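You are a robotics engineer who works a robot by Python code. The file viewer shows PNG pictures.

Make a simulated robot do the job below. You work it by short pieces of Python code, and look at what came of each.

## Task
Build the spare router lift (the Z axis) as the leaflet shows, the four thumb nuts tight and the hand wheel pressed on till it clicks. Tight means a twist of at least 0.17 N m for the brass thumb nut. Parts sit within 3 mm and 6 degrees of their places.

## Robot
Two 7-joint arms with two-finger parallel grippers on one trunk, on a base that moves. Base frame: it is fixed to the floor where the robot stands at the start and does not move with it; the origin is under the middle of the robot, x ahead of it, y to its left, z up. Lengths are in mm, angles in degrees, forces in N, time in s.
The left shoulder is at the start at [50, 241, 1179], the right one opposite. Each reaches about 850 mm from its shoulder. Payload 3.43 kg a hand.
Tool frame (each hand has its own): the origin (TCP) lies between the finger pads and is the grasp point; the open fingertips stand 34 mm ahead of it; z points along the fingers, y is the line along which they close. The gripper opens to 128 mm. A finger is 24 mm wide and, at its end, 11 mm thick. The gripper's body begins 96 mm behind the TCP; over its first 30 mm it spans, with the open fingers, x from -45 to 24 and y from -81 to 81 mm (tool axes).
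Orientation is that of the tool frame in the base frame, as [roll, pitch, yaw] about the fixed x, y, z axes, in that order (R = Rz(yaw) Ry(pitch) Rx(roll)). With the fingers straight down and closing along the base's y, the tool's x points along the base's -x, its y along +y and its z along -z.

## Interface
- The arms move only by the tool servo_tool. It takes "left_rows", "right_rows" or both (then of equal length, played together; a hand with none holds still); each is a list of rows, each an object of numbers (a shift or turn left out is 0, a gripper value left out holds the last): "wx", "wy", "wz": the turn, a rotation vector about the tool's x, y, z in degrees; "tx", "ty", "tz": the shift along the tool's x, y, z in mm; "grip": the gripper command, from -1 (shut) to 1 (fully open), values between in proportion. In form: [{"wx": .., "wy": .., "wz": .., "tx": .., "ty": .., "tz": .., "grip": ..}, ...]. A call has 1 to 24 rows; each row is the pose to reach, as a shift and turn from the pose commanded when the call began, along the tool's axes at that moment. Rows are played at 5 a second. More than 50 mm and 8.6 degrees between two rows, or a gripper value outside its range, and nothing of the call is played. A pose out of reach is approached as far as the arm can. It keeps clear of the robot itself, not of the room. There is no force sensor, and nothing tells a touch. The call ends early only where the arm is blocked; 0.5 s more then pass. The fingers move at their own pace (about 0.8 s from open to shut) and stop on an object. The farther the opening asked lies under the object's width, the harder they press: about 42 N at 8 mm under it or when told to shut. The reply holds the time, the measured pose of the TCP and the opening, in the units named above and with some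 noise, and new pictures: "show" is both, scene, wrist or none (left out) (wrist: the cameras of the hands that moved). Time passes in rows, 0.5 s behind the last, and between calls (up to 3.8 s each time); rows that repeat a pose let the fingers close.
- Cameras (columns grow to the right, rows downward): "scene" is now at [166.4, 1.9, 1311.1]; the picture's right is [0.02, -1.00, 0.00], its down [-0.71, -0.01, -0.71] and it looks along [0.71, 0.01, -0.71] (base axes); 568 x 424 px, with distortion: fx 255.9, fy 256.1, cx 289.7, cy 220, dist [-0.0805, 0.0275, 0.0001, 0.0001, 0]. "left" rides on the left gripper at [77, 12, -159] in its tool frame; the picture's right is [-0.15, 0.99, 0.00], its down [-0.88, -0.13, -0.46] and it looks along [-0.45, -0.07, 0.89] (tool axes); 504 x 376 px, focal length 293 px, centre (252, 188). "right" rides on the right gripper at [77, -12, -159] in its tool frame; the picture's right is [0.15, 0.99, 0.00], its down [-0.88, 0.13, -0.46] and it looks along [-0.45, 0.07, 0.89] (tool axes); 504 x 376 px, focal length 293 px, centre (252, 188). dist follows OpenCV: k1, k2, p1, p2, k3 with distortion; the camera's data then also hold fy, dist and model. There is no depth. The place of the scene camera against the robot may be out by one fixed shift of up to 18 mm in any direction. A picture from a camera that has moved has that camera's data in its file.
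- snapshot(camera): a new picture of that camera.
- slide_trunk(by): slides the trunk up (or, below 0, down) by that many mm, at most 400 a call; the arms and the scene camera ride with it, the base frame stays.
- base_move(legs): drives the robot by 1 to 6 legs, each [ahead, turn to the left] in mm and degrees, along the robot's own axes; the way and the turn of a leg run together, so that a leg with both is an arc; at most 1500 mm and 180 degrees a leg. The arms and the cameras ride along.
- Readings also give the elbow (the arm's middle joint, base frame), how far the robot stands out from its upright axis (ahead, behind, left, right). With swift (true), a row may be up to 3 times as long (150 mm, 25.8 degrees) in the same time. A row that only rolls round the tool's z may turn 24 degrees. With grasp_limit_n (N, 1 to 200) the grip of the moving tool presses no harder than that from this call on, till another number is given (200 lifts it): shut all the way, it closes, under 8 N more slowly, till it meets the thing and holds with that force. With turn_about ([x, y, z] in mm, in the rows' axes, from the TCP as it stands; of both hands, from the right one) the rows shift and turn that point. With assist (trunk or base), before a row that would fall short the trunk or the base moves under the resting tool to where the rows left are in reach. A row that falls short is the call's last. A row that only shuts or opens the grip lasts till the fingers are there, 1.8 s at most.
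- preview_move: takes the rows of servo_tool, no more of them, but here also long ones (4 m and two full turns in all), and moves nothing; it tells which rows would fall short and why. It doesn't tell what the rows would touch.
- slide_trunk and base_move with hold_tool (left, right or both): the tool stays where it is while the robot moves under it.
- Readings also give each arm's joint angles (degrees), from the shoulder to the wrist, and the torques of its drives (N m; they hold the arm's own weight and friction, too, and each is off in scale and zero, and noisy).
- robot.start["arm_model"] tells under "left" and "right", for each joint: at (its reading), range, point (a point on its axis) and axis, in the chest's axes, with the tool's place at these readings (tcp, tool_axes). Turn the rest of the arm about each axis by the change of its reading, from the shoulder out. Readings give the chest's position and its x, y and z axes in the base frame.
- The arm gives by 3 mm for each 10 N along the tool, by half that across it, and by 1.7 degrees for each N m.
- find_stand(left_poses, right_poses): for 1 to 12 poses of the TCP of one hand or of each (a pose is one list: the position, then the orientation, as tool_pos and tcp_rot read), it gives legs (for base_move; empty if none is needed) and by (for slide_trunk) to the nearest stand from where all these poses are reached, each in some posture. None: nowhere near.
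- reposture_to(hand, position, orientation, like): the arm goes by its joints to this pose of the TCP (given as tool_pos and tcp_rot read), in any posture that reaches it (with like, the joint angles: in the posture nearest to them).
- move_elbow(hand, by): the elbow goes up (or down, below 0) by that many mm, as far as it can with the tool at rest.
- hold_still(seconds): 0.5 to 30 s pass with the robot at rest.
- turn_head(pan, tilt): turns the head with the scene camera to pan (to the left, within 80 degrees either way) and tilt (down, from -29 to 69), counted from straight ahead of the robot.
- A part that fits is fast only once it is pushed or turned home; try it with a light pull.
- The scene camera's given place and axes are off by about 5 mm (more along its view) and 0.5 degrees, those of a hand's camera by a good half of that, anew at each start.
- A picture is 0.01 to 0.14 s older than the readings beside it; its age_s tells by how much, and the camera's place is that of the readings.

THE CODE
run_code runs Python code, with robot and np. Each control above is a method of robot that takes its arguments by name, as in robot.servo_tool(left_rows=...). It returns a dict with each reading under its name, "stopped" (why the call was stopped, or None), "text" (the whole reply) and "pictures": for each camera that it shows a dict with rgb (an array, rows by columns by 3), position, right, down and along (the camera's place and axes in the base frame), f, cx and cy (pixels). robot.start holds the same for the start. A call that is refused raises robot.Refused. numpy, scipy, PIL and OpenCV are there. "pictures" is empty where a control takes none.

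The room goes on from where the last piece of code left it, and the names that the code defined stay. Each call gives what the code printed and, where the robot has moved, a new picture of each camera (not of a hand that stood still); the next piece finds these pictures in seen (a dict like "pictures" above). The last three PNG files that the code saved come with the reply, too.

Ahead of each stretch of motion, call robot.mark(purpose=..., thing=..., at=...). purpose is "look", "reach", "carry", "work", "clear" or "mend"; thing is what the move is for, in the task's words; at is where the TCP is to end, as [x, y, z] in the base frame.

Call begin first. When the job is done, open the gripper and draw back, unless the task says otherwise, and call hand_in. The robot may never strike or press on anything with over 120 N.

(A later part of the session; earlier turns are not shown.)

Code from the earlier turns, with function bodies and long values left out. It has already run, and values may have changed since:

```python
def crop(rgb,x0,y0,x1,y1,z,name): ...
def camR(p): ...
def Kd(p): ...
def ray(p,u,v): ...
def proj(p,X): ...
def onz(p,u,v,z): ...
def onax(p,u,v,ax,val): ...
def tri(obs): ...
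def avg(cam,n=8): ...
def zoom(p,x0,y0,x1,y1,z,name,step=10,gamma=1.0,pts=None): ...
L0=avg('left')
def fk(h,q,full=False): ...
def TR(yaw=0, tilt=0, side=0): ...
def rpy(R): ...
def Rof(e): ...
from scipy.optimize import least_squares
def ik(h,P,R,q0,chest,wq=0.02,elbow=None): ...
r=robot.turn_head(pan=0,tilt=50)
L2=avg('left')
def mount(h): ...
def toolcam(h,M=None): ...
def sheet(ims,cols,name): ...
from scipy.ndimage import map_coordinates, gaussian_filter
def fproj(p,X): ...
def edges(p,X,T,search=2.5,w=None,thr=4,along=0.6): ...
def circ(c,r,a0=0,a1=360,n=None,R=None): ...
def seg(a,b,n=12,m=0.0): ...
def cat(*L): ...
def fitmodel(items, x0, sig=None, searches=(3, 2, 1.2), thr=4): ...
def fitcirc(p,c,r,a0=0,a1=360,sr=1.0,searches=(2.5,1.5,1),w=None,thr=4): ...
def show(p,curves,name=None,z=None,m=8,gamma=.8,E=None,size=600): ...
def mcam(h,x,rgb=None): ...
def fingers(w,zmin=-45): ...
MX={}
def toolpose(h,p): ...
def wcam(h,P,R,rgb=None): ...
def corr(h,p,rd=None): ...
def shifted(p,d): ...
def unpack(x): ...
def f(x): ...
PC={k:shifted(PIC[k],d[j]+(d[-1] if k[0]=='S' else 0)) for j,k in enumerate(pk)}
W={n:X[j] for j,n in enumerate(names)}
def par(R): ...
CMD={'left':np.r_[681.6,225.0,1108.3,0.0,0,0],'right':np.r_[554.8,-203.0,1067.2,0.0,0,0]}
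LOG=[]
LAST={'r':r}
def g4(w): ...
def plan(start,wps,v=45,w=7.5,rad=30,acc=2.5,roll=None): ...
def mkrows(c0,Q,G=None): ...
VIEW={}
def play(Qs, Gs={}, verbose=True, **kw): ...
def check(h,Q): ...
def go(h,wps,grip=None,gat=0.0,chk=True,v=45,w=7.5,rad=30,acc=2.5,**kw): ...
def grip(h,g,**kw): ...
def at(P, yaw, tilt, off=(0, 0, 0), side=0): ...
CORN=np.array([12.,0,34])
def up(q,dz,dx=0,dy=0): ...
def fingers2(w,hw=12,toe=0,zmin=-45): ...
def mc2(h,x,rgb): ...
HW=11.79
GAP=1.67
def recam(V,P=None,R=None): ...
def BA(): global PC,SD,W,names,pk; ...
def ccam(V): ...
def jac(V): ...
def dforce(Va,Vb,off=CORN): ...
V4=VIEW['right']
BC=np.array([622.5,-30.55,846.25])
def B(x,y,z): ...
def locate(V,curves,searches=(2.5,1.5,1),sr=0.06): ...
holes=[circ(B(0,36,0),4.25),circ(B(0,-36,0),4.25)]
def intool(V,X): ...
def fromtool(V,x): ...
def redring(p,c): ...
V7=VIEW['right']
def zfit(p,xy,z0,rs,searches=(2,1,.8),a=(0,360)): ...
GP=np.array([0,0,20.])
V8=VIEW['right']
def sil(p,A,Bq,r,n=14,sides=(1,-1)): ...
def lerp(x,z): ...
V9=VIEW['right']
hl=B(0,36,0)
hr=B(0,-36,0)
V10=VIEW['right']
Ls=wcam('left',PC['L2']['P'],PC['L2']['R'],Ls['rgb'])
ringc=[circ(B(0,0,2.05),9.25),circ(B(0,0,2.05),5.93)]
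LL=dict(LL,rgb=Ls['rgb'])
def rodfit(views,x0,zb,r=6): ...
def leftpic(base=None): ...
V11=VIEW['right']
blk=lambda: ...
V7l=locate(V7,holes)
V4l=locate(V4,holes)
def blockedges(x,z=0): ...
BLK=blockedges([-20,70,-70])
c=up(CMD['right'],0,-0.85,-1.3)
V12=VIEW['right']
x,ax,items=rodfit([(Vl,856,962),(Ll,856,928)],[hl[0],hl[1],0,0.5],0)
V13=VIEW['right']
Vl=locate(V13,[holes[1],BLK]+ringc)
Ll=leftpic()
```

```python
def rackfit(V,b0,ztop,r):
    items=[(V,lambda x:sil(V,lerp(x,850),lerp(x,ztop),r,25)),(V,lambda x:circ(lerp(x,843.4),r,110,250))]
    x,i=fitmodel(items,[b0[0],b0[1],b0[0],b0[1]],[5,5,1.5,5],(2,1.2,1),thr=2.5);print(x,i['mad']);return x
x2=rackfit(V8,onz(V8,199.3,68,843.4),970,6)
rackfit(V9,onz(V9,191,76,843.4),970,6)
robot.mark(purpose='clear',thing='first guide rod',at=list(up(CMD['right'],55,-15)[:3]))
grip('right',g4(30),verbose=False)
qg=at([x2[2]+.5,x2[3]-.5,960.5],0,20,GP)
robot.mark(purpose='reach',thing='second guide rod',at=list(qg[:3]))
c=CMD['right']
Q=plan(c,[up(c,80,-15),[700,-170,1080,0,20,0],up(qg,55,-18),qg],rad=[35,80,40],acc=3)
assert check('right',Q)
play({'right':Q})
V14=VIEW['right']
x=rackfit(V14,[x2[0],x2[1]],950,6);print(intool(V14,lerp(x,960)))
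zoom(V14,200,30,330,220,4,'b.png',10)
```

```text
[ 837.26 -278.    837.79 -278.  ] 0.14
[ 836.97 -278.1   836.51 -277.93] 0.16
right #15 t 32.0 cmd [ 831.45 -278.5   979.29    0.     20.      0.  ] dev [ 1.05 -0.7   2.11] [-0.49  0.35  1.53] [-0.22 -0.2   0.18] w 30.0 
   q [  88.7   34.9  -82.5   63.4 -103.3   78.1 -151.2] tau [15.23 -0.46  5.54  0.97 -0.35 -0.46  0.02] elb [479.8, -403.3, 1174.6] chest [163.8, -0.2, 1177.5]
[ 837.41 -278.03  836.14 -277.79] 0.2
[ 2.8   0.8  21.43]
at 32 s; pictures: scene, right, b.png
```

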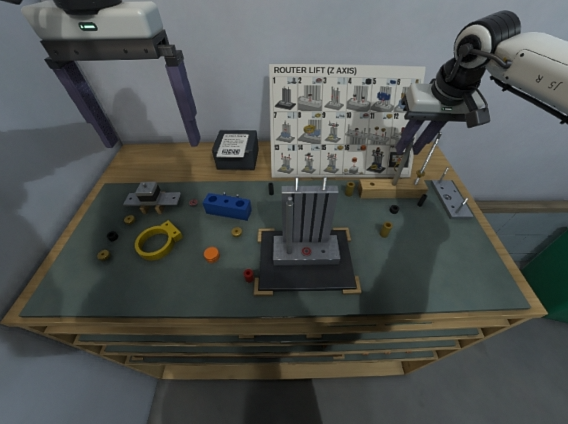

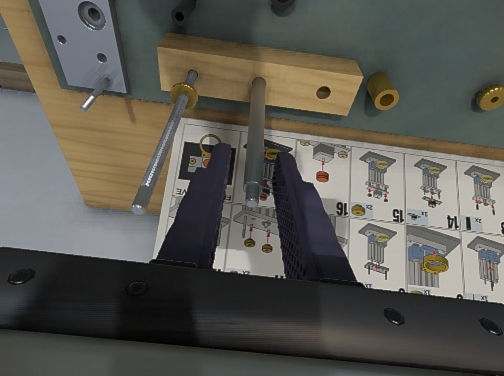

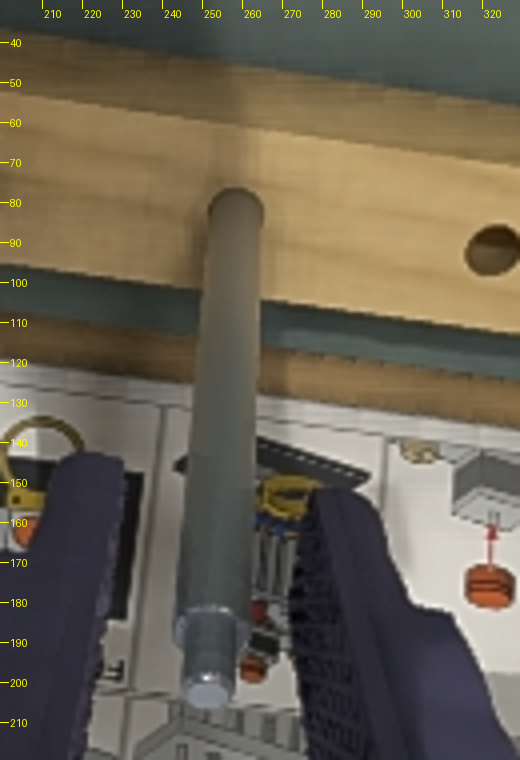

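```python
c=up(CMD['right'],0,0,0.7)
play({'right':np.array([c,c])},{'right':[None,-1]},verbose=False);V15=VIEW['right']
q=np.r_[hr[0]-4.0,hr[1]-1.0,1017,0,20,0]
robot.mark(purpose='carry',thing='second guide rod into the right hole',at=list(up(q,-19)[:3]))
go('right',[up(c,70),[640,-200,1049,0,20,0],up(q,25,-6,-30),up(q,14),q],rad=[25,70,25,8],acc=3)
V16=VIEW['right'];Vl=locate(V16,[BLK,circ(hl,6,120,240)]+ringc);print(Vl['P']-V16['cmd'][:3]);Ll=leftpic()
sheet([zoom(V10,235,55,285,225,5,None),zoom(V16,235,55,285,225,5,None),zoom(V16,235,55,285,95,14,None),zoom(Ll,0,60,90,120,7,None)],4,'a.png')
```

```text
right #17 t 35.9 cmd [ 619.07  -67.55 1017.      0.     20.      0.  ] dev [-0.47  0.25 -1.2 ] [-0.94  0.75 -0.37] [-0.21 -0.11  0.23] w 10.8 
   q [  94.8   26.8  -83.5  112.3 -102.6   94.5  -95.7] tau [12.67 -0.6   6.5  -1.1  -0.5  -0.01 -0.08] elb [499.5, -362.4, 1203.9] chest [165.0, -0.3, 1177.0]
locate [-0.15  0.37  0.02 -0.04  0.01  0.04] mad 0.1 n 192 sd [0.3  0.31 0.27]
[-0.89  0.87 -0.8 ]
at 36 s; pictures: scene, right
```

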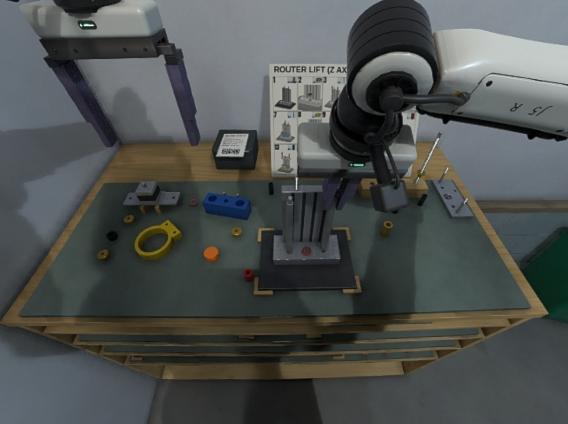

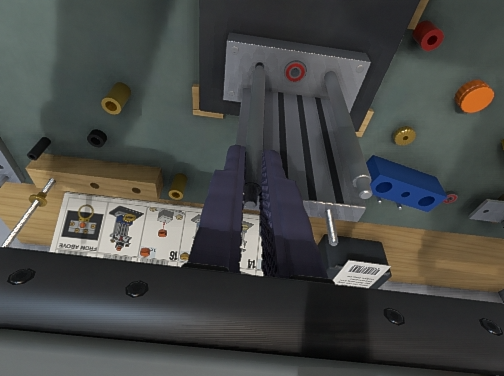

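```python
sheet([zoom(V16,235,55,285,95,14,None),zoom(Ll,0,60,90,120,7,None),zoom(V10,230,180,280,220,14,None,gamma=.6),zoom(V16,230,180,280,220,14,None,gamma=.6)],2,'b.png')
```

```text
at 36 s; pictures: b.png
```

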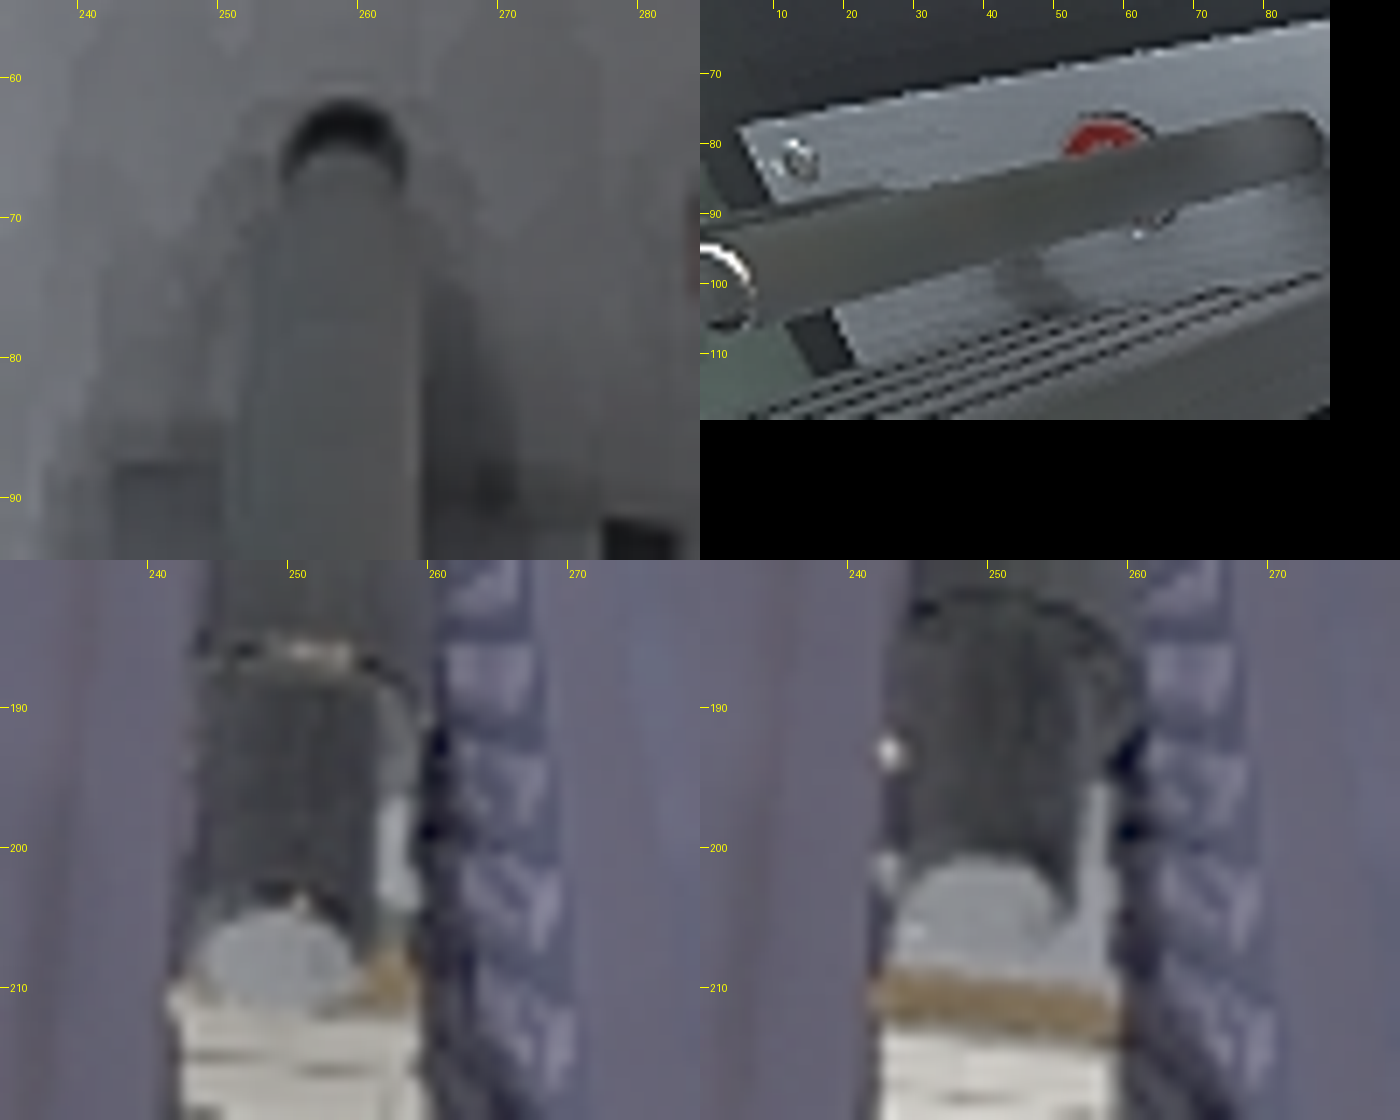

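```python
V11l=locate(V11,[holes[1],BLK]+ringc)
def vedge(p,u,v,dv=2.5,w=(1,1,1)):
    img=p['rgb'].astype(float)@np.array(w,float)/3;vs=np.arange(v-dv,v+dv,.1)
    pr=np.mean([map_coordinates(img,[vs,np.full_like(vs,u+a)],order=3) for a in(-1,0,1)],0);g=np.abs(np.gradient(pr));k=g>0.6*g.max()
    return (vs[k]*g[k]).sum()/g[k].sum()
a1=vedge(V11,258.3,66.8,1.5);a2=vedge(V16,258.6,65.2,1.5);t1=vedge(V10,248,204.4);t2=vedge(V16,249,200.6);print(a1,a2,t1,t2)
A1=onax(V11l,258.3,a1,0,622.78-3.3);T1=onax(V11l,249,t1,0,622.75-3.3);print(A1,T1)
s=least_squares(lambda d:[fproj(Vl,A1+[d[0],-72,d[1]])[0,1]-a2,fproj(Vl,T1+[d[0],-72,d[1]])[0,1]-t2],[0,0]);print('axis x-hole',622.78+s.x[0]-hr[0],'tip z',A1[2]+s.x[1])
xr=622.78+s.x[0]
x,i=fitmodel([(Vl,lambda x:sil(Vl,[xr,x[0],866],[xr,x[0]+x[1],975],6,30))],[hr[1],0],[3,2],(2,1.2,1),thr=1.5);print(x[0]-hr[1],x[1],i['mad'])
print(fproj(Vl,hr),fitcirc(Vl,hr,4.25,100,260,sr=.1)[:2])
```

```text
locate [ 0.89  0.63 -0.24 -0.05  0.02 -0.  ] mad 0.14 n 220 sd [0.29 0.31 0.24]
66.68501411179905 64.9738762692143 204.54164713311903 200.89812090269783
[619.48   5.97 847.43] [ 619.45    6.12 1023.2 ]
axis x-hole 0.29697486782015403 tip z 850.3914648581195
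0.20717009462271108 -0.37527302935775886 0.16
[[259.01  66.04]] (array([623.12, -66.3 , 846.25]), np.float64(4.251237029437771))
at 36 s; pictures: none, as the robot has not moved
```

```python
go('right',up(CMD['right'],-9,-.3,-.2),v=4,acc=1);Va=VIEW['right'];F=dforce(V16,Va,GP);print(F)
if F[1][0]<4:
    go('right',up(CMD['right'],-8.5),v=5,acc=1);Vb=VIEW['right'];print(dforce(Va,Vb,GP))
    Vl=locate(Vb,[BLK,circ(hl,6,120,240)]+ringc);print(Vl['P']-Vb['cmd'][:3])
    show(Vl,[circ(hl,6,n=12),circ(hr,6,n=12)],'a.png',z=10)
```

```text
right #18 t 36.9 cmd [ 618.77  -67.75 1008.      0.     20.      0.  ] dev [ 0.03 -0.05  0.4 ] [-0.14  0.97  0.33] [-0.21 -0.05  0.23] w 10.8 
   q [  94.    26.9  -84.1  112.7 -103.6   93.9  -95.4] tau [12.29 -0.4   6.81 -0.51 -0.52 -0.07 -0.06] elb [496.9, -363.2, 1199.6] chest [165.1, -0.4, 1177.0]
(array([ 0.2 , -0.25, -0.4 ]), array([-0.19]))
right #19 t 38.2 cmd [618.77 -67.75 999.5    0.    20.     0.  ] dev [-0.77  0.25  1.6 ] [-2.7   0.73 -0.06] [-0.24 -0.    0.21] w 10.8 
   q [  93.2   27.   -84.8  113.  -104.7   93.2  -95. ] tau [12.75 -0.56  6.76  0.06 -0.34  0.01 -0.09] elb [499.3, -366.9, 1196.7] chest [165.1, -0.4, 1177.0]
(array([ 1.2 ,  0.26, -0.94]), array([0.65]))
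locate [ 0.87  0.83  0.03 -0.04  0.01  0.03] mad 0.1 n 192 sd [0.29 0.3  0.25]
[-0.9   1.3   0.76]
at 38 s; pictures: scene, right, a.png
```

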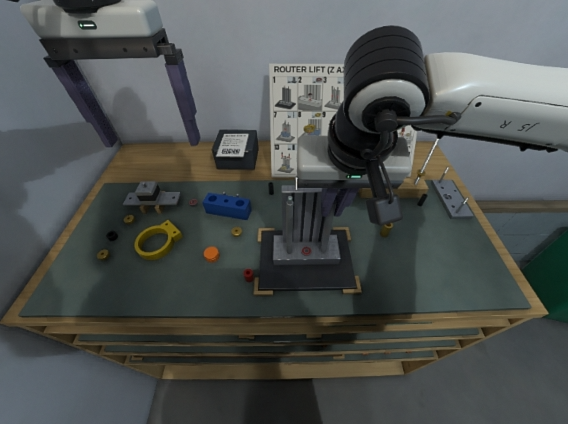

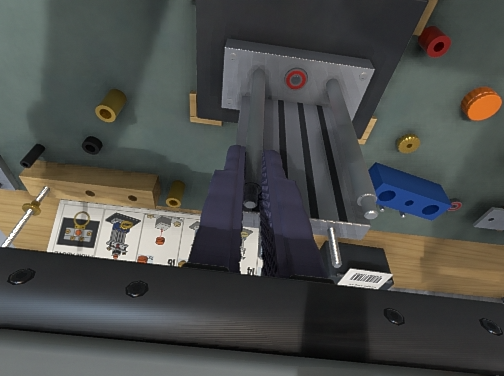

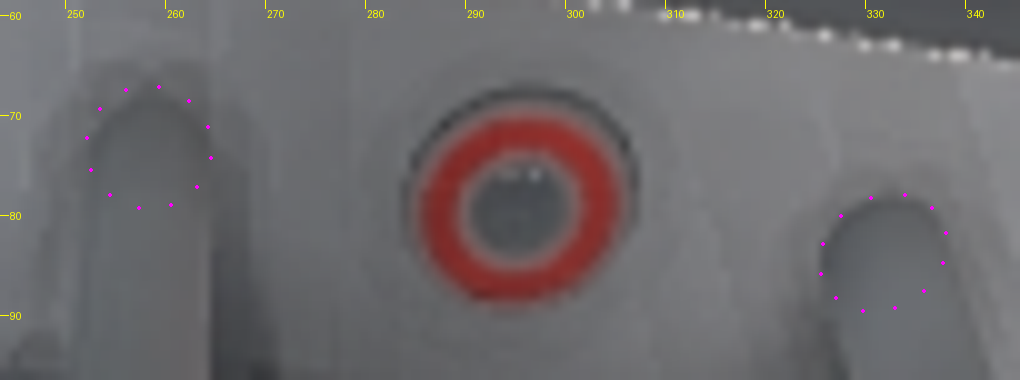

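```python
V19l=Vl;V16l=locate(V16,[BLK,circ(hl,6,120,240)]+ringc);V10l=locate(V10,[holes[1],BLK]+ringc);V13l=locate(V13,[holes[1],BLK]+ringc)
L2c=PC['L2'];R2c=PC['R2']
def multicirc(views,c,rs,sz=6,searches=(2.5,1.5,1),thr=3):
    items=[(p,(lambda x,k=k:circ(x[:3],x[3+k]))) for p in views for k in range(len(rs))]
    x,i=fitmodel(items,list(c)+list(rs),[8,8,sz]+[.7]*len(rs),searches,thr)
    print(x,i['mad'],i['sd'][:3]);return x
ims=[]
def part(n,obs,rs):
    c,e=tri(obs);print(n,c,e,end=' -> ');x=multicirc([o[0] for o in obs],c,rs,searches=(1.5,1,.8));W[n]=x[:3]
    for o in obs: ims.append(show(o[0],[circ(x[:3],r_,n=14) for r_ in x[3:]],size=190,m=8,gamma=.6))
part('stopR',[(R2c,192.3,230.5),(V19l,92,146.5),(V10l,45.5,131)],[6.3,10])
part('stopL',[(L2c,396.5,75),(PC['S2'],111,234.5)],[6.3,10])
part('bush1',[(R2c,222.6,201.6),(V19l,104,113),(V10l,50,95)],[6.3,10.5])
part('bush2',[(L2c,41.5,223),(V8,314,81.7),(V14,386.5,99.5),(V19l,173.5,200)],[6.3,10.5])
part('nutD',[(R2c,317,272),(V8,416.7,83),(V14,492,99)],[3])
part('nutA',[(L2c,189.3,114.1),(R2c,443.7,221.8),(V19l,408.7,144.5)],[3])
part('nutB',[(L2c,395.8,31),(PC['S2'],102,253.4)],[3])
part('nutC',[(L2c,377,112),(PC['L0'],371.4,206.4),(PC['S2'],128.3,218)],[3])
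sheet(ims,7,'b.png')
def simik(h,q,Q,chest=np.array([164,0,1178.])):
    out=[]
    for c in Q:
        q,e,el=ik(h,c[:3],TR(*c[3:]),q,chest,wq=.02);out.append((q,e,el))
    return out
for a,b in [(3,4),(7,8),(9,10),(14,15)]:
    o=simik('right',LOG[a]['q'],plan(LOG[a]['cmd'],[LOG[b]['cmd']]));print(o[-1][0],LOG[b]['q'])
```

```text
locate [-0.15  0.37  0.02 -0.04  0.01  0.04] mad 0.1 n 192 sd [0.3  0.31 0.27]
locate [ 0.5   0.39  0.45 -0.04  0.01  0.02] mad 0.1 n 223 sd [0.31 0.33 0.26]
locate [ 0.8  -0.04  0.35 -0.07  0.01  0.03] mad 0.12 n 223 sd [0.28 0.29 0.23]
stopR [ 767.82 -267.74  823.53] [array([ 0.2, -0.3]), array([-1. ,  0.4]), array([0.9, 0.1])] -> [ 768.48 -268.53  825.08    5.97   10.88] 0.08 [0.13 0.1  0.15]
stopL [680.97 432.34 825.84] [array([-0.3,  0.2]), array([-0.2,  0.1])] -> [681.69 433.24 825.32   6.33  11.04] 0.16 [0.09 0.15 0.28]
bush1 [ 691.86 -223.96  849.71] [array([-0. , -0.3]), array([0.3, 0. ]), array([-0.1,  0.4])] -> [ 693.07 -223.84  848.76    6.09   10.45] 0.07 [0.08 0.07 0.12]
bush2 [ 831.62 -159.14  846.54] [array([ 1. , -0.4]), array([ 0.5, -0.5]), array([-0.5, -1.4]), array([-0.8,  1.6])] -> [ 832.31 -158.87  847.67    6.16   10.56] 0.13 [0.04 0.03 0.06]
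nutD [826.72 -43.38 822.57] [array([0.3, 0.1]), array([-1. ,  0.1]), array([ 0.6, -0.2])] -> [825.47 -44.43 825.61   3.05] 0.1 [0.1  0.15 0.2 ]
nutA [691.49 129.38 826.07] [array([ 0. , -0.2]), array([-0.2, -0.1]), array([0.1, 0.3])] -> [692.01 129.7  826.66   2.98] 0.1 [0.07 0.07 0.11]
nutB [624.32 424.86 831.44] [array([-0.1,  0.1]), array([-0.1,  0. ])] -> [625.49 427.25 826.91   3.18] 0.11 [0.08 0.16 0.28]
nutC [728.47 406.01 830.06] [array([-0.1,  0. ]), array([-0. ,  0.3]), array([-0.2,  0.2])] -> [730.27 407.79 827.33   3.03] 0.12 [0.16 0.15 0.3 ]
[  73.78   20.03  -84.68  107.9  -124.61   92.86  -94.65] [  76.6   20.2  -87.9  108.  -122.8   89.9  -93.3]
[  90.15   30.29  -77.82   67.81 -106.51   85.3  -143.63] [  89.4   29.8  -76.4   67.2 -107.2   85.9 -144.1]
[  90.19   12.5   -77.63  103.43 -107.33  101.73  -92.98] [  96.8   13.6  -84.3  103.7 -101.7   95.2  -91.1]
[  90.44   35.36  -86.13   64.   -101.19   76.34 -150.56] [  88.7   34.9  -82.5   63.4 -103.3   78.1 -151.2]
at 38 s; pictures: b.png
```

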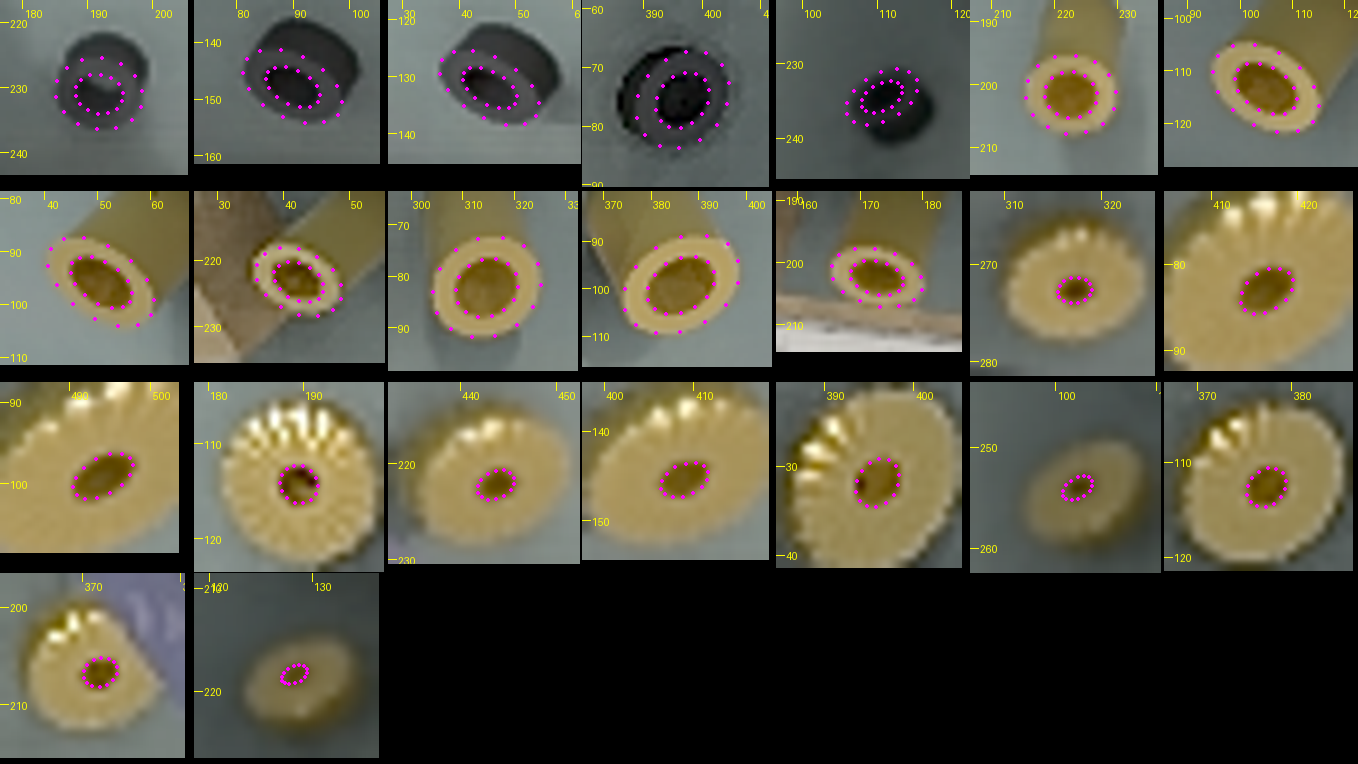

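```python
ZT=812.7
qL=np.array(r['left_joint angles'])
for yaw in (40,60,75,90):
    qg=at(np.r_[W['stopL'][:2],ZT+2]-3*np.array([np.cos(np.radians(yaw)),np.sin(np.radians(yaw)),0]),yaw,30,CORN)
    Q=plan(CMD['left'],[up(qg,70),qg],rad=50)
    o=simik('left',qL,Q);print(yaw,len(Q),'max elbow y',max(x[2][1] for x in o).round(0),o[-1][0].round(0),o[-1][1].round(1),check('left',Q))
```

```text
40 11 max elbow y 523.0 [  81.   66. -102.  104. -131.   69.  -89.] 0.0 True
60 13 max elbow y 504.0 [  83.   58. -103.   98. -127.   79.  -71.] 0.0 True
75 15 max elbow y 491.0 [  84.   52. -104.   91. -121.   85.  -60.] 0.0 True
90 17 max elbow y 480.0 [  84.   47. -104.   82. -115.   90.  -51.] 0.0 True
at 38 s; pictures: scene
```

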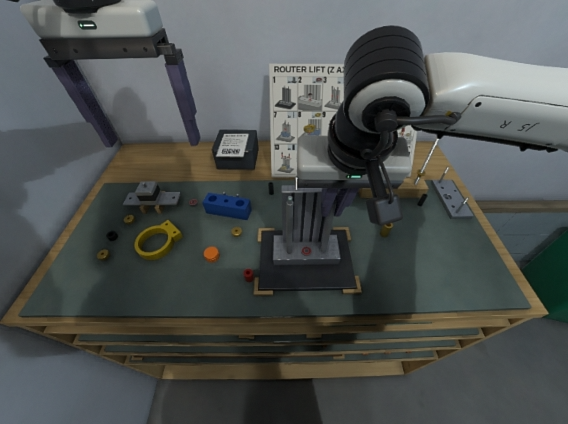

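```python
print(onz(PC['S2'],121,143,810),onz(PC['S2'],149,420,0))
def hd(yaw): return np.array([np.cos(np.radians(yaw)),np.sin(np.radians(yaw)),0])
def pick_pose(c,zc,yaw,tilt,back=3): return at(np.r_[c[0],c[1],zc]-back*hd(yaw),yaw,tilt,CORN)
def resamp(Q,n,start):
    A=np.vstack([start,Q]);t=np.linspace(0,1,len(A));return np.array([[np.interp(s,t,A[:,j]) for j in range(6)] for s in np.linspace(0,1,n+1)[1:]])
def gl(n,g,k=0):
    G=[None]*n;G[min(k,n-1)]=g;return G
c=up(CMD['right'],-1.2)
robot.mark(purpose='clear',thing='second guide rod',at=list(up(c,60,-15)[:3]))
play({'right':np.array([c,c])},{'right':[None,g4(34)]},verbose=False)
gR=pick_pose(W['stopR'],ZT+2,0,30);gL=pick_pose(W['stopL'],ZT+2,75,30)
QR=plan(CMD['right'],[up(c,70,-15),[660,-200,1060,0,24,0],up(gR,90,-15),up(gR,22)],rad=[30,80,60],acc=3)
QL=plan(CMD['left'],[up(gL,90),up(gL,22)],rad=60,acc=3)
assert check('right',QR) and check('left',QL)
robot.mark(purpose='reach',thing='the two stop collars',at=list(gR[:3]))
play({'right':QR,'left':QL},{'left':gl(len(QL),g4(34),3)})
print(LAST['r']['stands out'])
```

```text
[1090.09  592.89  810.  ] [334.37 584.25   0.  ]
right #21 t 42.6 cmd [ 758.88 -268.53  872.14    0.     30.      0.  ] dev [-1.58 -0.27 -0.44] [-1.26  0.09 -0.08] [0.04 0.09 0.07] w 34.0 
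   q [  76.4   50.4  -89.5   95.7 -123.8   61.1 -126.2] tau [12.64  1.06  6.84  1.46 -0.41 -0.38 -0.04] elb [421.1, -467.2, 1128.4] chest [164.9, -0.6, 1177.1]
left #22 t 42.6 cmd [679.2  423.96 872.14  75.    30.     0.  ] dev [-0.8  -1.16 -0.94] [ 0.25 -0.04 -1.55] [-0.13 -0.22  0.22] w 34.2 
   q [  90.4   52.9 -109.2   92.4 -117.4   85.3  -59.8] tau [11.94  1.08  9.07 -0.17 -0.5   0.19 -0.11] elb [416.1, 475.9, 1175.4] chest [164.9, -0.6, 1177.1]
[622.0, 280.0, 546.0, 530.0]
at 43 s; pictures: scene, right, left
```

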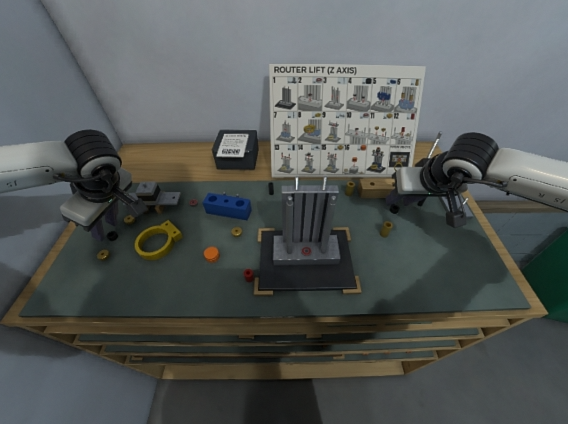

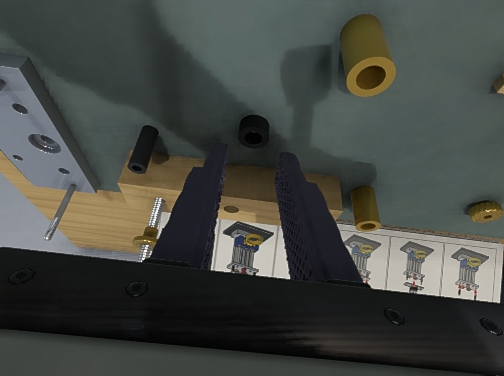

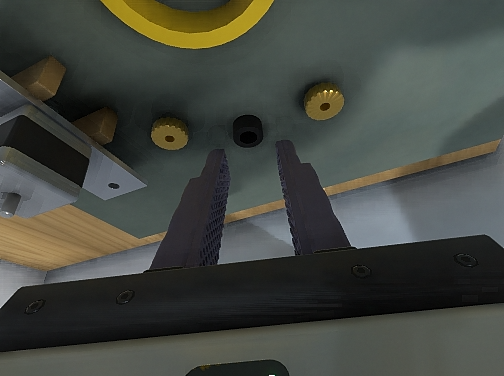

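```python
VR=VIEW['right'];VL=VIEW['left']
items=[((lambda x,p=p:mcam('left',x,p['rgb'])),lambda x,w=w:fingers2(w+GAP,HW,zmin=zm)) for p,w,zm in [(L0,128,-45),(L2,128,-45),(VL,VL['w'],-20)]]
x,i=fitmodel(items,MX['left'],[6,6,6,.5,.5,.5],(2,1.5,1));print(x,MX['left'],i['mad'])
print(fitmodel([(mcam('left',MX['left'],VL['rgb']),lambda x:fingers2(x[0],HW,zmin=-20))],[36])[0],VL['w'])
def az(p,c): d=p['position']-np.array(c);return np.degrees(np.arctan2(d[1],d[0]))
def cyl(p,c,r,h,m=12):
    a=az(p,c);c=np.array(c,float)
    return cat(circ(c,r,a+90+m,a+270-m),circ(c-[0,0,h],r,a-90+m,a+90-m),sil(p,c-[0,0,h*.9],c-[0,0,h*.1],r,max(3,int(h/3))))
def cylfit(p,c,r,h,sr=.3,sh=.5,searches=(3,1.5,1),thr=3):
    x,i=fitmodel([(p,lambda x:cyl(p,[x[0],x[1],c[2]],x[2],x[3]))],[c[0],c[1],r,h],[8,8,sr,sh],searches,thr)
    print('cyl',x,i['mad'],i['n']);return np.array([x[0],x[1],c[2]]),x
cR,xr=cylfit(VR,[*W['stopR'][:2],ZT+12],11,12);cL,xl=cylfit(VL,[*W['stopL'][:2],ZT+12],11,12)
sheet([show(VR,[cyl(VR,cR,xr[2],xr[3])],gamma=.5),show(VL,[cyl(VL,cL,xl[2],xl[3])],gamma=.5)],2,'a.png')
```

```text
[-1.06 -1.41  0.5  -0.19 -0.12 -0.21] [-1.03 -1.52  0.56 -0.21 -0.12 -0.24] 0.16
[35.29] 34.2
Traceback (most recent call last):
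  File "code46", line 11, in cylfit
    x,i=fitmodel([(p,lambda x:cyl(p,[x[0],x[1],c[2]],x[2],x[3]))],[c[0],c[1],r,h],[8,8,sr,sh],searches,thr)
        ~~~~~~~~^^^^^^^^^^^^^^^^^^^^^^^^^^^^^^^^^^^^^^^^^^^^^^^^^^^^^^^^^^^^^^^^^^^^^^^^^^^^^^^^^^^^^^^^^^^
  File "code11", line 56, in fitmodel
    s=least_squares(g,x,x_scale=np.minimum(sig,1));x=s.x
  File "code11", line 54, in g
    r_=f(x); r_=np.sign(r_)*np.sqrt(2*np.log1p(r_**2/2))
  File "code11", line 51, in f
    o=[(((fproj(gp(it[0],x),it[1](x)[0])-e)*n).sum(1))[ok]/0.3 for it,(e,n,ok) in zip(items,E)]
          ~~~~~~~~~~~~~~~~~~~~~~~~~~~~~~^~
ValueError: operands could not be broadcast together with shapes (46,2) (48,2)
at 43 s; pictures: none, as the robot has not moved
```

```python
MX['left']=x;recam(VL)
def cyl(p,c,r,h,m=12,ns=6):
    a=az(p,c);c=np.array(c,float)
    return cat(circ(c,r,a+90+m,a+270-m,n=20),circ(c-[0,0,h],r,a-90+m,a+90-m,n=20),sil(p,c-[0,0,h*.9],c-[0,0,h*.1],r,ns))
cR,xr=cylfit(VR,[*W['stopR'][:2],ZT+12],11,12);cL,xl=cylfit(VL,[*W['stopL'][:2],ZT+12],11,12)
sheet([show(VR,[cyl(VR,cR,xr[2],xr[3])],gamma=.5),show(VL,[cyl(VL,cL,xl[2],xl[3])],gamma=.5)],2,'a.png')
```

```text
cyl [ 767.93 -269.97   10.8    11.76] 0.08 52
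cyl [682.5  433.94  10.82  12.06] 0.07 52
at 43 s; pictures: a.png
```

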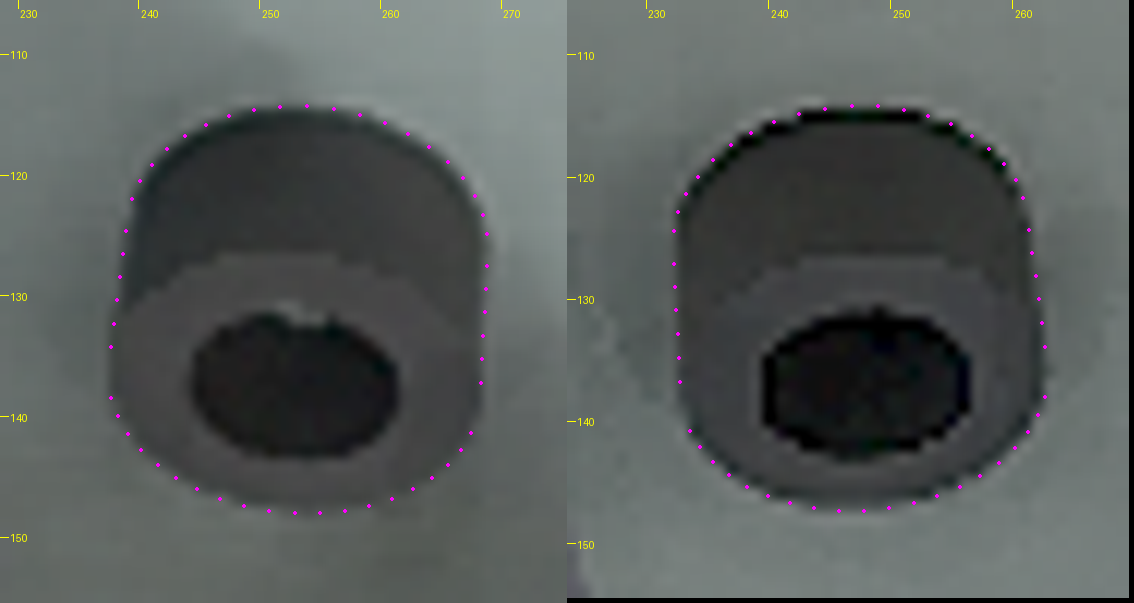

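```python
def dev(V): return V['P']-V['cmd'][:3]
gR=pick_pose(cR-dev(VR)*[1,1,0],ZT+2,0,30);gL=pick_pose(cL-dev(VL)*[1,1,0],ZT+2.5,75,30)
QR=plan(CMD['right'],[gR],v=14,acc=1.5);QL=plan(CMD['left'],[gL],v=14,acc=1.5)
n=max(len(QR),len(QL))
pad=lambda Q,n:np.vstack([Q]+[Q[-1:]]*(n-len(Q)))
play({'right':pad(QR,n+2),'left':pad(QL,n+2)},{'right':gl(n+2,-1,n+1),'left':gl(n+2,-1,n+1)},grasp_limit_n=25)
VR=VIEW['right'];VL=VIEW['left']
sheet([zoom(VR,215,120,295,190,8,None,gamma=.5),zoom(VL,215,120,295,190,8,None,gamma=.5)],2,'a.png')
```

```text
right #23 t 45.1 cmd [ 759.75 -269.88  850.14    0.     30.      0.  ] dev [-0.45  0.68  0.16] [-0.71  1.77  0.32] [0.03 0.11 0.2 ] w 19.5 
   q [  74.1   49.6  -90.3   93.9 -125.8   58.7 -125.5] tau [12.65  1.05  6.61  1.79 -0.46 -0.32 -0.06] elb [422.8, -463.3, 1117.3] chest [164.9, -0.6, 1177.1]
left #24 t 45.1 cmd [680.29 425.26 850.64  75.    30.     0.  ] dev [ 0.61  0.24 -1.24] [ 1.31  0.73 -1.22] [-0.16 -0.25  0.07] w 20.6 
   q [  88.    52.  -109.7   90.3 -118.6   82.8  -59.3] tau [12.04  0.6   8.92 -0.59 -0.53  0.26 -0.06] elb [419.6, 471.6, 1163.1] chest [164.9, -0.6, 1177.1]
at 45 s; pictures: scene, right, left, a.png
```

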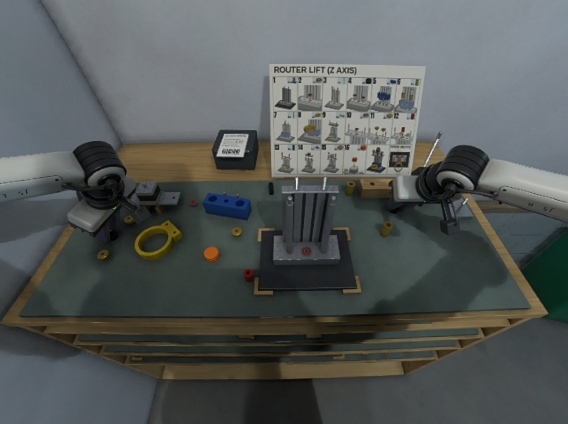

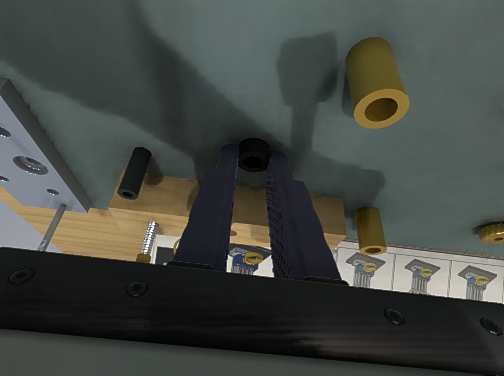

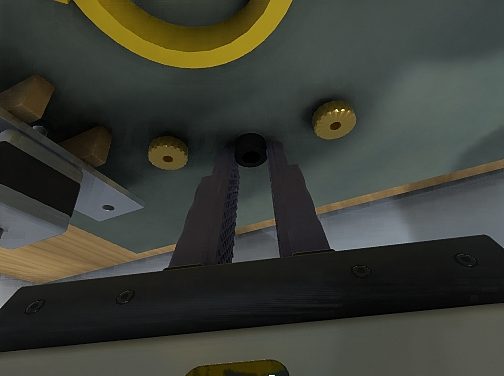

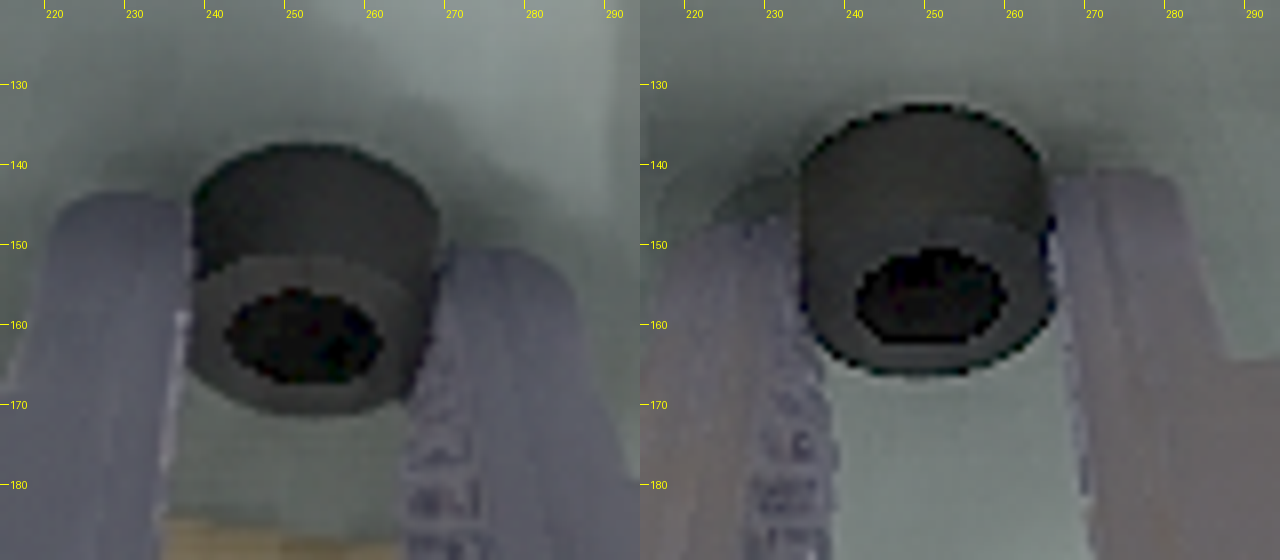

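```python
def heldcyl(V,c,r,h,ztop):
    def mdl(x):
        cc=np.array([x[0],x[1],ztop]);a=az(V,cc)
        return cat(circ(cc,r,a+130,a+230,n=16),circ(cc-[0,0,h],r,a-70,a+70,n=24))
    x,i=fitmodel([(V,mdl)],c[:2],[8,8],(3,1.5,1));t=intool(V,[x[0],x[1],ztop-h]);print('held',x,t,i['mad']);return t
tR=heldcyl(VR,cR,10.8,12,ZT+12);tL=heldcyl(VL,cL,10.8,12,ZT+12)
print('rod1 top',onax(V19l,370.5,214.3,0,hl[0]),onax(V16l,364.3,194,0,hl[0]))
RT=1008.
qR_=at([hr[0]+.8,hr[1]-.8,RT+7],0,30,tR)
robot.mark(purpose='carry',thing='right stop collar onto its rod',at=list(up(qR_,-169)[:3]))
c=CMD['right'];QR=plan(c,[up(c,110,-10),[650,-190,1085,0,30,0],up(qR_,25),qR_],rad=[50,80,20],acc=3)
c=CMD['left'];QL=plan(c,[up(c,110,0,-15),[620,230,1075,25,30,0]],rad=60,acc=3)
assert check('right',QR) and check('left',QL)
play({'right':QR,'left':QL})
VR=VIEW['right'];zoom(VR,200,110,400,230,7,'a.png',gamma=.7)
```

```text
held [ 769.62 -268.59] [ 9.87 -0.07 37.84] 0.07
held [683.07 432.97] [11.75  0.09 35.57] 0.08
rod1 top [ 621.93    5.58 1006.99] [ 621.93    5.07 1006.92]
right #25 t 48.1 cmd [ 613.49  -67.27 1052.7     0.     30.      0.  ] dev [-0.59  1.57  0.2 ] [-2.51  1.19  0.66] [0.   0.12 0.09] w 19.5 
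   q [  97.5   27.1  -82.1  120.2 -108.8   97.4  -89.7] tau [11.72 -0.6   6.41 -0.83 -0.56 -0.1  -0.06] elb [495.7, -366.3, 1219.3] chest [164.4, -0.2, 1180.3]
left #26 t 48.1 cmd [ 620.  230. 1075.   25.   30.    0.] dev [ 0.7 -1.1  0. ] [ 0.72 -0.76 -0.75] [-0.22  0.1  -0.07] w 20.6 
   q [ 111.2   49.9  -93.3  124.5 -101.3   97.3  -83.1] tau [ 9.28 -0.64  8.42 -1.67 -0.62  0.05 -0.02] elb [414.7, 466.0, 1257.9] chest [164.4, -0.2, 1180.3]
at 48 s; pictures: scene, right, left, a.png
```

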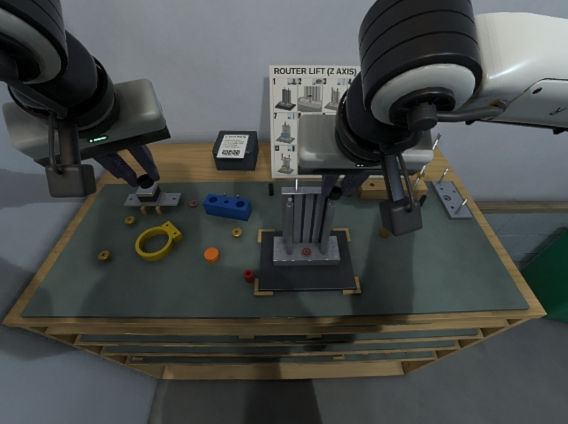

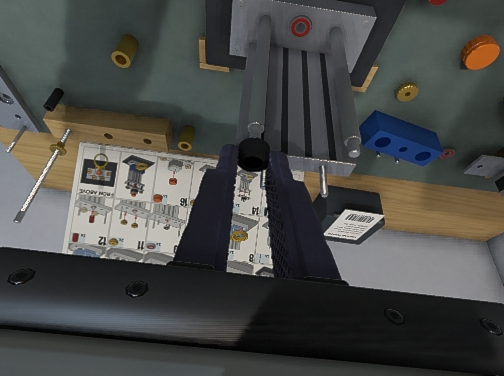

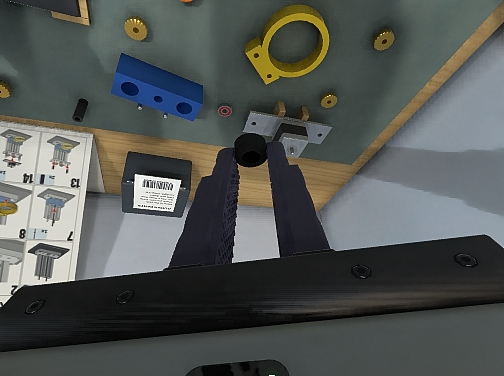

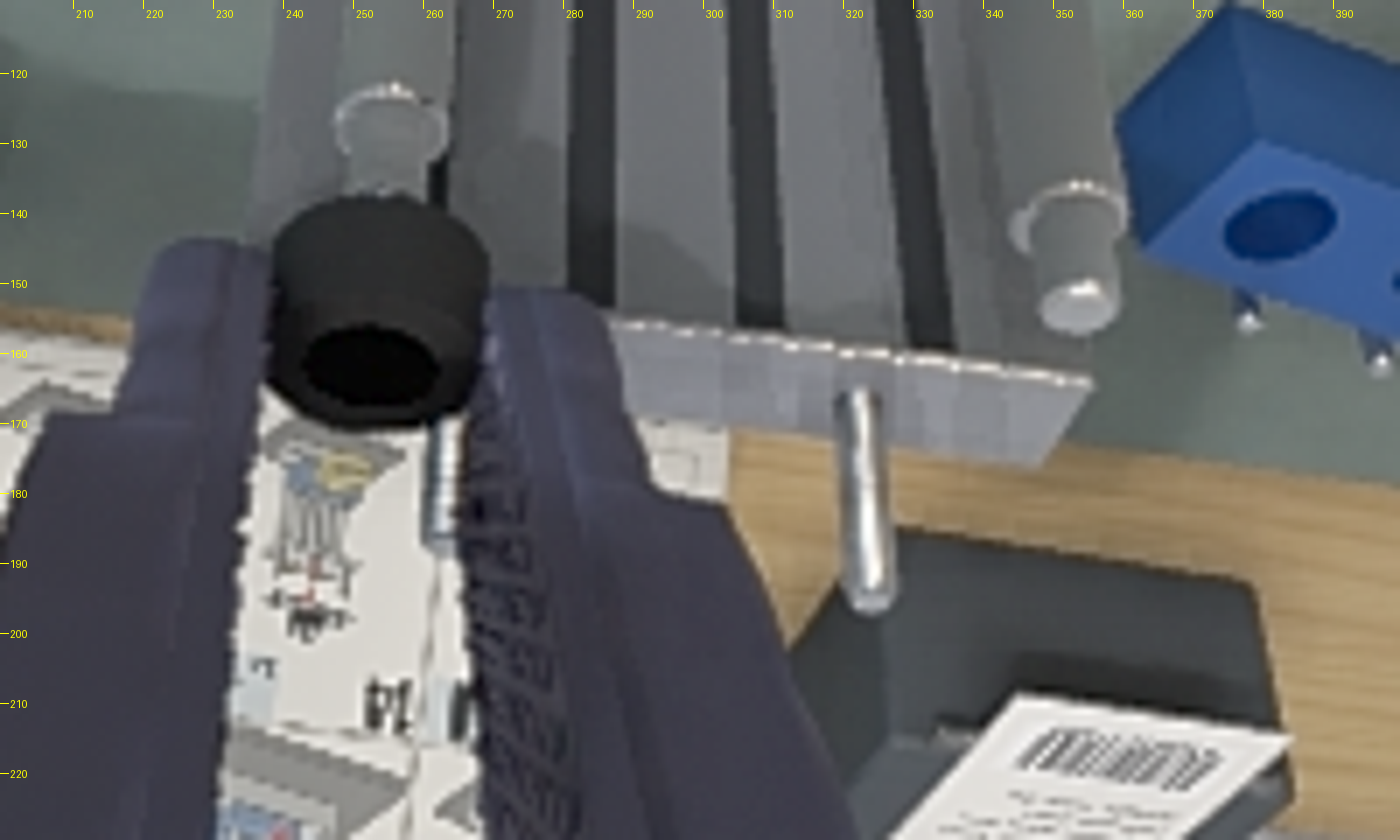

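```python
def rods(p,z0=5,z1=145,which=(36,-36)): return cat(*[sil(p,B(0,y,z0),B(0,y,z1),6,20) for y in which])
Vl=locate(VR,[BLK,rods(VR)]+ringc);print(Vl['P']-VR['cmd'][:3])
V25l=Vl
cb=fromtool(Vl,tR);print('collar bottom - rod',cb-np.r_[hr[:2],1007.])
print('shoulder',zfit(Vl,hr,996,[(6,None)],a=(110,250)),zfit(Vl,hl,996,[(6,None)],a=(110,250)))
c,r_,i=fitcirc(Vl,np.r_[hl[:2],1007.],3.6,sr=.5);print(c-hl,r_)
for p,ys in ((Vl,(5,48)),(V13l,(-48,-5)),(V10l,(-48,-5))):
    x,i=fitmodel([(p,lambda x:cat(seg(B(x[0],ys[0],x[1]),B(x[0],ys[1],x[1]),30),seg(B(x[0],np.sign(sum(ys))*50,x[1]-3),B(x[0],np.sign(sum(ys))*50,x[1]-60),20),seg(B(x[2],ys[0],x[1]),B(x[2],ys[1],x[1]),20)))],[25,150,45],[.01,3,3]);print('col top',x,i['mad'])
s1=tri([(Vl,322,166),(V19l,333,229.5)]);s2=tri([(Vl,323.7,194.3),(V16l,334,243)]);print(s1,s2)
print(onz(Vl,322,166.5,996.25)-BC,onax(Vl,323.7,194.3,0,657.3)-BC)
```

```text
locate [-0.24 -0.43 -0.11  0.04 -0.01 -0.04] mad 0.11 n 220 sd [0.27 0.19 0.28]
[-1.77  0.93  0.34]
collar bottom - rod [-0.89  0.2   8.37]
shoulder (np.float64(995.1827251218062), 0.15) (np.float64(995.3784487301074), 0.15)
[  0.16   0.04 160.75] 3.8844888841023346
col top [ 25.   148.34  43.29] 0.16
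col top [ 25.   148.67  47.95] 0.41
col top [ 25.   148.51  42.89] 0.23
(array([ 633.19,  -14.45, 1013.17]), [array([ 0.2, -0.2]), array([-0.2,  0.2])]) (array([ 642.33,  -11.32, 1032.04]), [array([0.1, 0.4]), array([-0.1, -0.5])])
[ 32.06  24.33 150.  ] [ 34.8   25.05 175.34]
at 48 s; pictures: none, as the robot has not moved
```

```python
V25=VR
c=up(CMD['right'],-5,0.6,-.3)
go('right',[c,up(c,-24)],v=7,acc=1.5,rad=3);Va=VIEW['right'];F=dforce(V25,Va);print(F)
Vl=locate(Va,[BLK,rods(Va,z1=110)]+ringc);cb=fromtool(Vl,tR);print(cb-hr,Vl['P']-Va['cmd'][:3])
zoom(Va,200,110,330,230,6,'a.png',gamma=.7)
```

```text
right #27 t 49.7 cmd [ 614.09  -67.57 1023.7     0.     30.      0.  ] dev [-0.59  1.47 11.  ] [-1.41  2.42  9.3 ] [-0.13  1.01  0.53] w 19.5 
   q [  95.2   27.6  -84.2  121.5 -112.8   95.7  -88.5] tau [ 4.02 -2.18 -0.44 -0.59  1.92 -0.17 -0.05] elb [497.6, -368.2, 1208.1] chest [163.2, -0.0, 1181.1]
(array([-0.19, -0.3 , 19.72]), array([19.44]))
locate [-0.43 -0.64 -0.28  0.04 -0.03  0.04] mad 0.15 n 233 sd [0.27 0.24 0.27]
[  0.7    0.72 149.91] [-1.38  1.47  9.96]
at 50 s; pictures: scene, right, a.png
```

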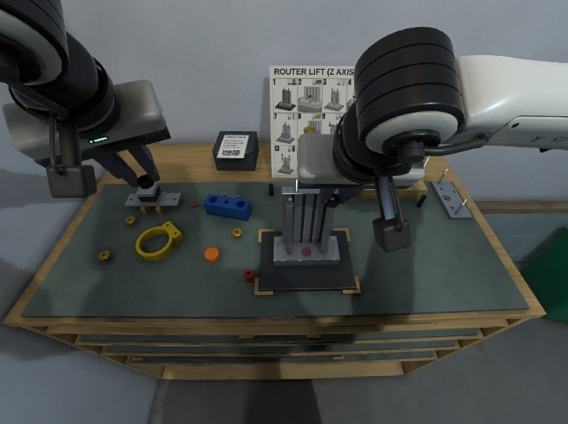

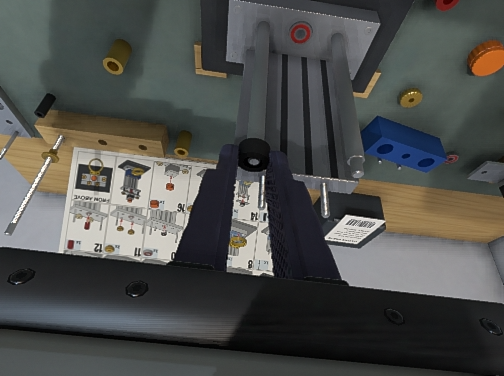

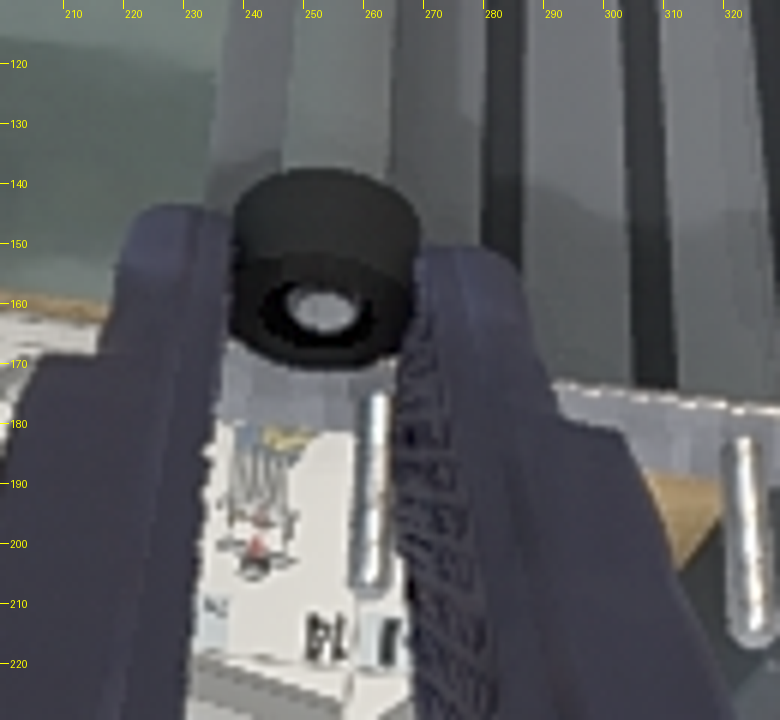

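```python
def bore_vs(V,zt,c0,rb=6.25,ro=10.8,h=12):
    x,i=fitmodel([(V,lambda x:cat(circ([x[0],x[1],zt],x[2],-90,270)))],[c0[0],c0[1],rb],[3,3,.3],(1.5,1),thr=1.5)
    y,j=fitmodel([(V,lambda x:circ([x[0],x[1],1007],x[2]))],[c0[0],c0[1],3.5],[3,3,.5],(1.5,1),thr=3)
    print('bore',x,i['mad'],'journal',y,j['mad'],'d',y[:2]-x[:2]);return x,y
x,y=bore_vs(Vl,1007.3,hr)
t2=heldcyl(Vl,hr,10.8,12,1007.3)
x2,i=fitmodel([(Vl,lambda x:sil(Vl,[hr[0],x[0],940],[hr[0],x[0],980],6,30))],[hr[1]]);print(x2,hr)
show(Vl,[circ([x[0],x[1],1007.3],x[2],n=16),circ([y[0],y[1],1007],y[2],n=12)],'a.png',z=25,m=10,gamma=.4)
```

```text
bore [623.31 -66.88   4.95] 0.2 journal [624.44 -65.19   3.27] 0.09 d [1.13 1.69]
held [624.63 -65.74] [ 9.57  0.   39.02] 0.09
[-65.69] [623.07 -66.55 846.25]
at 50 s; pictures: a.png
```

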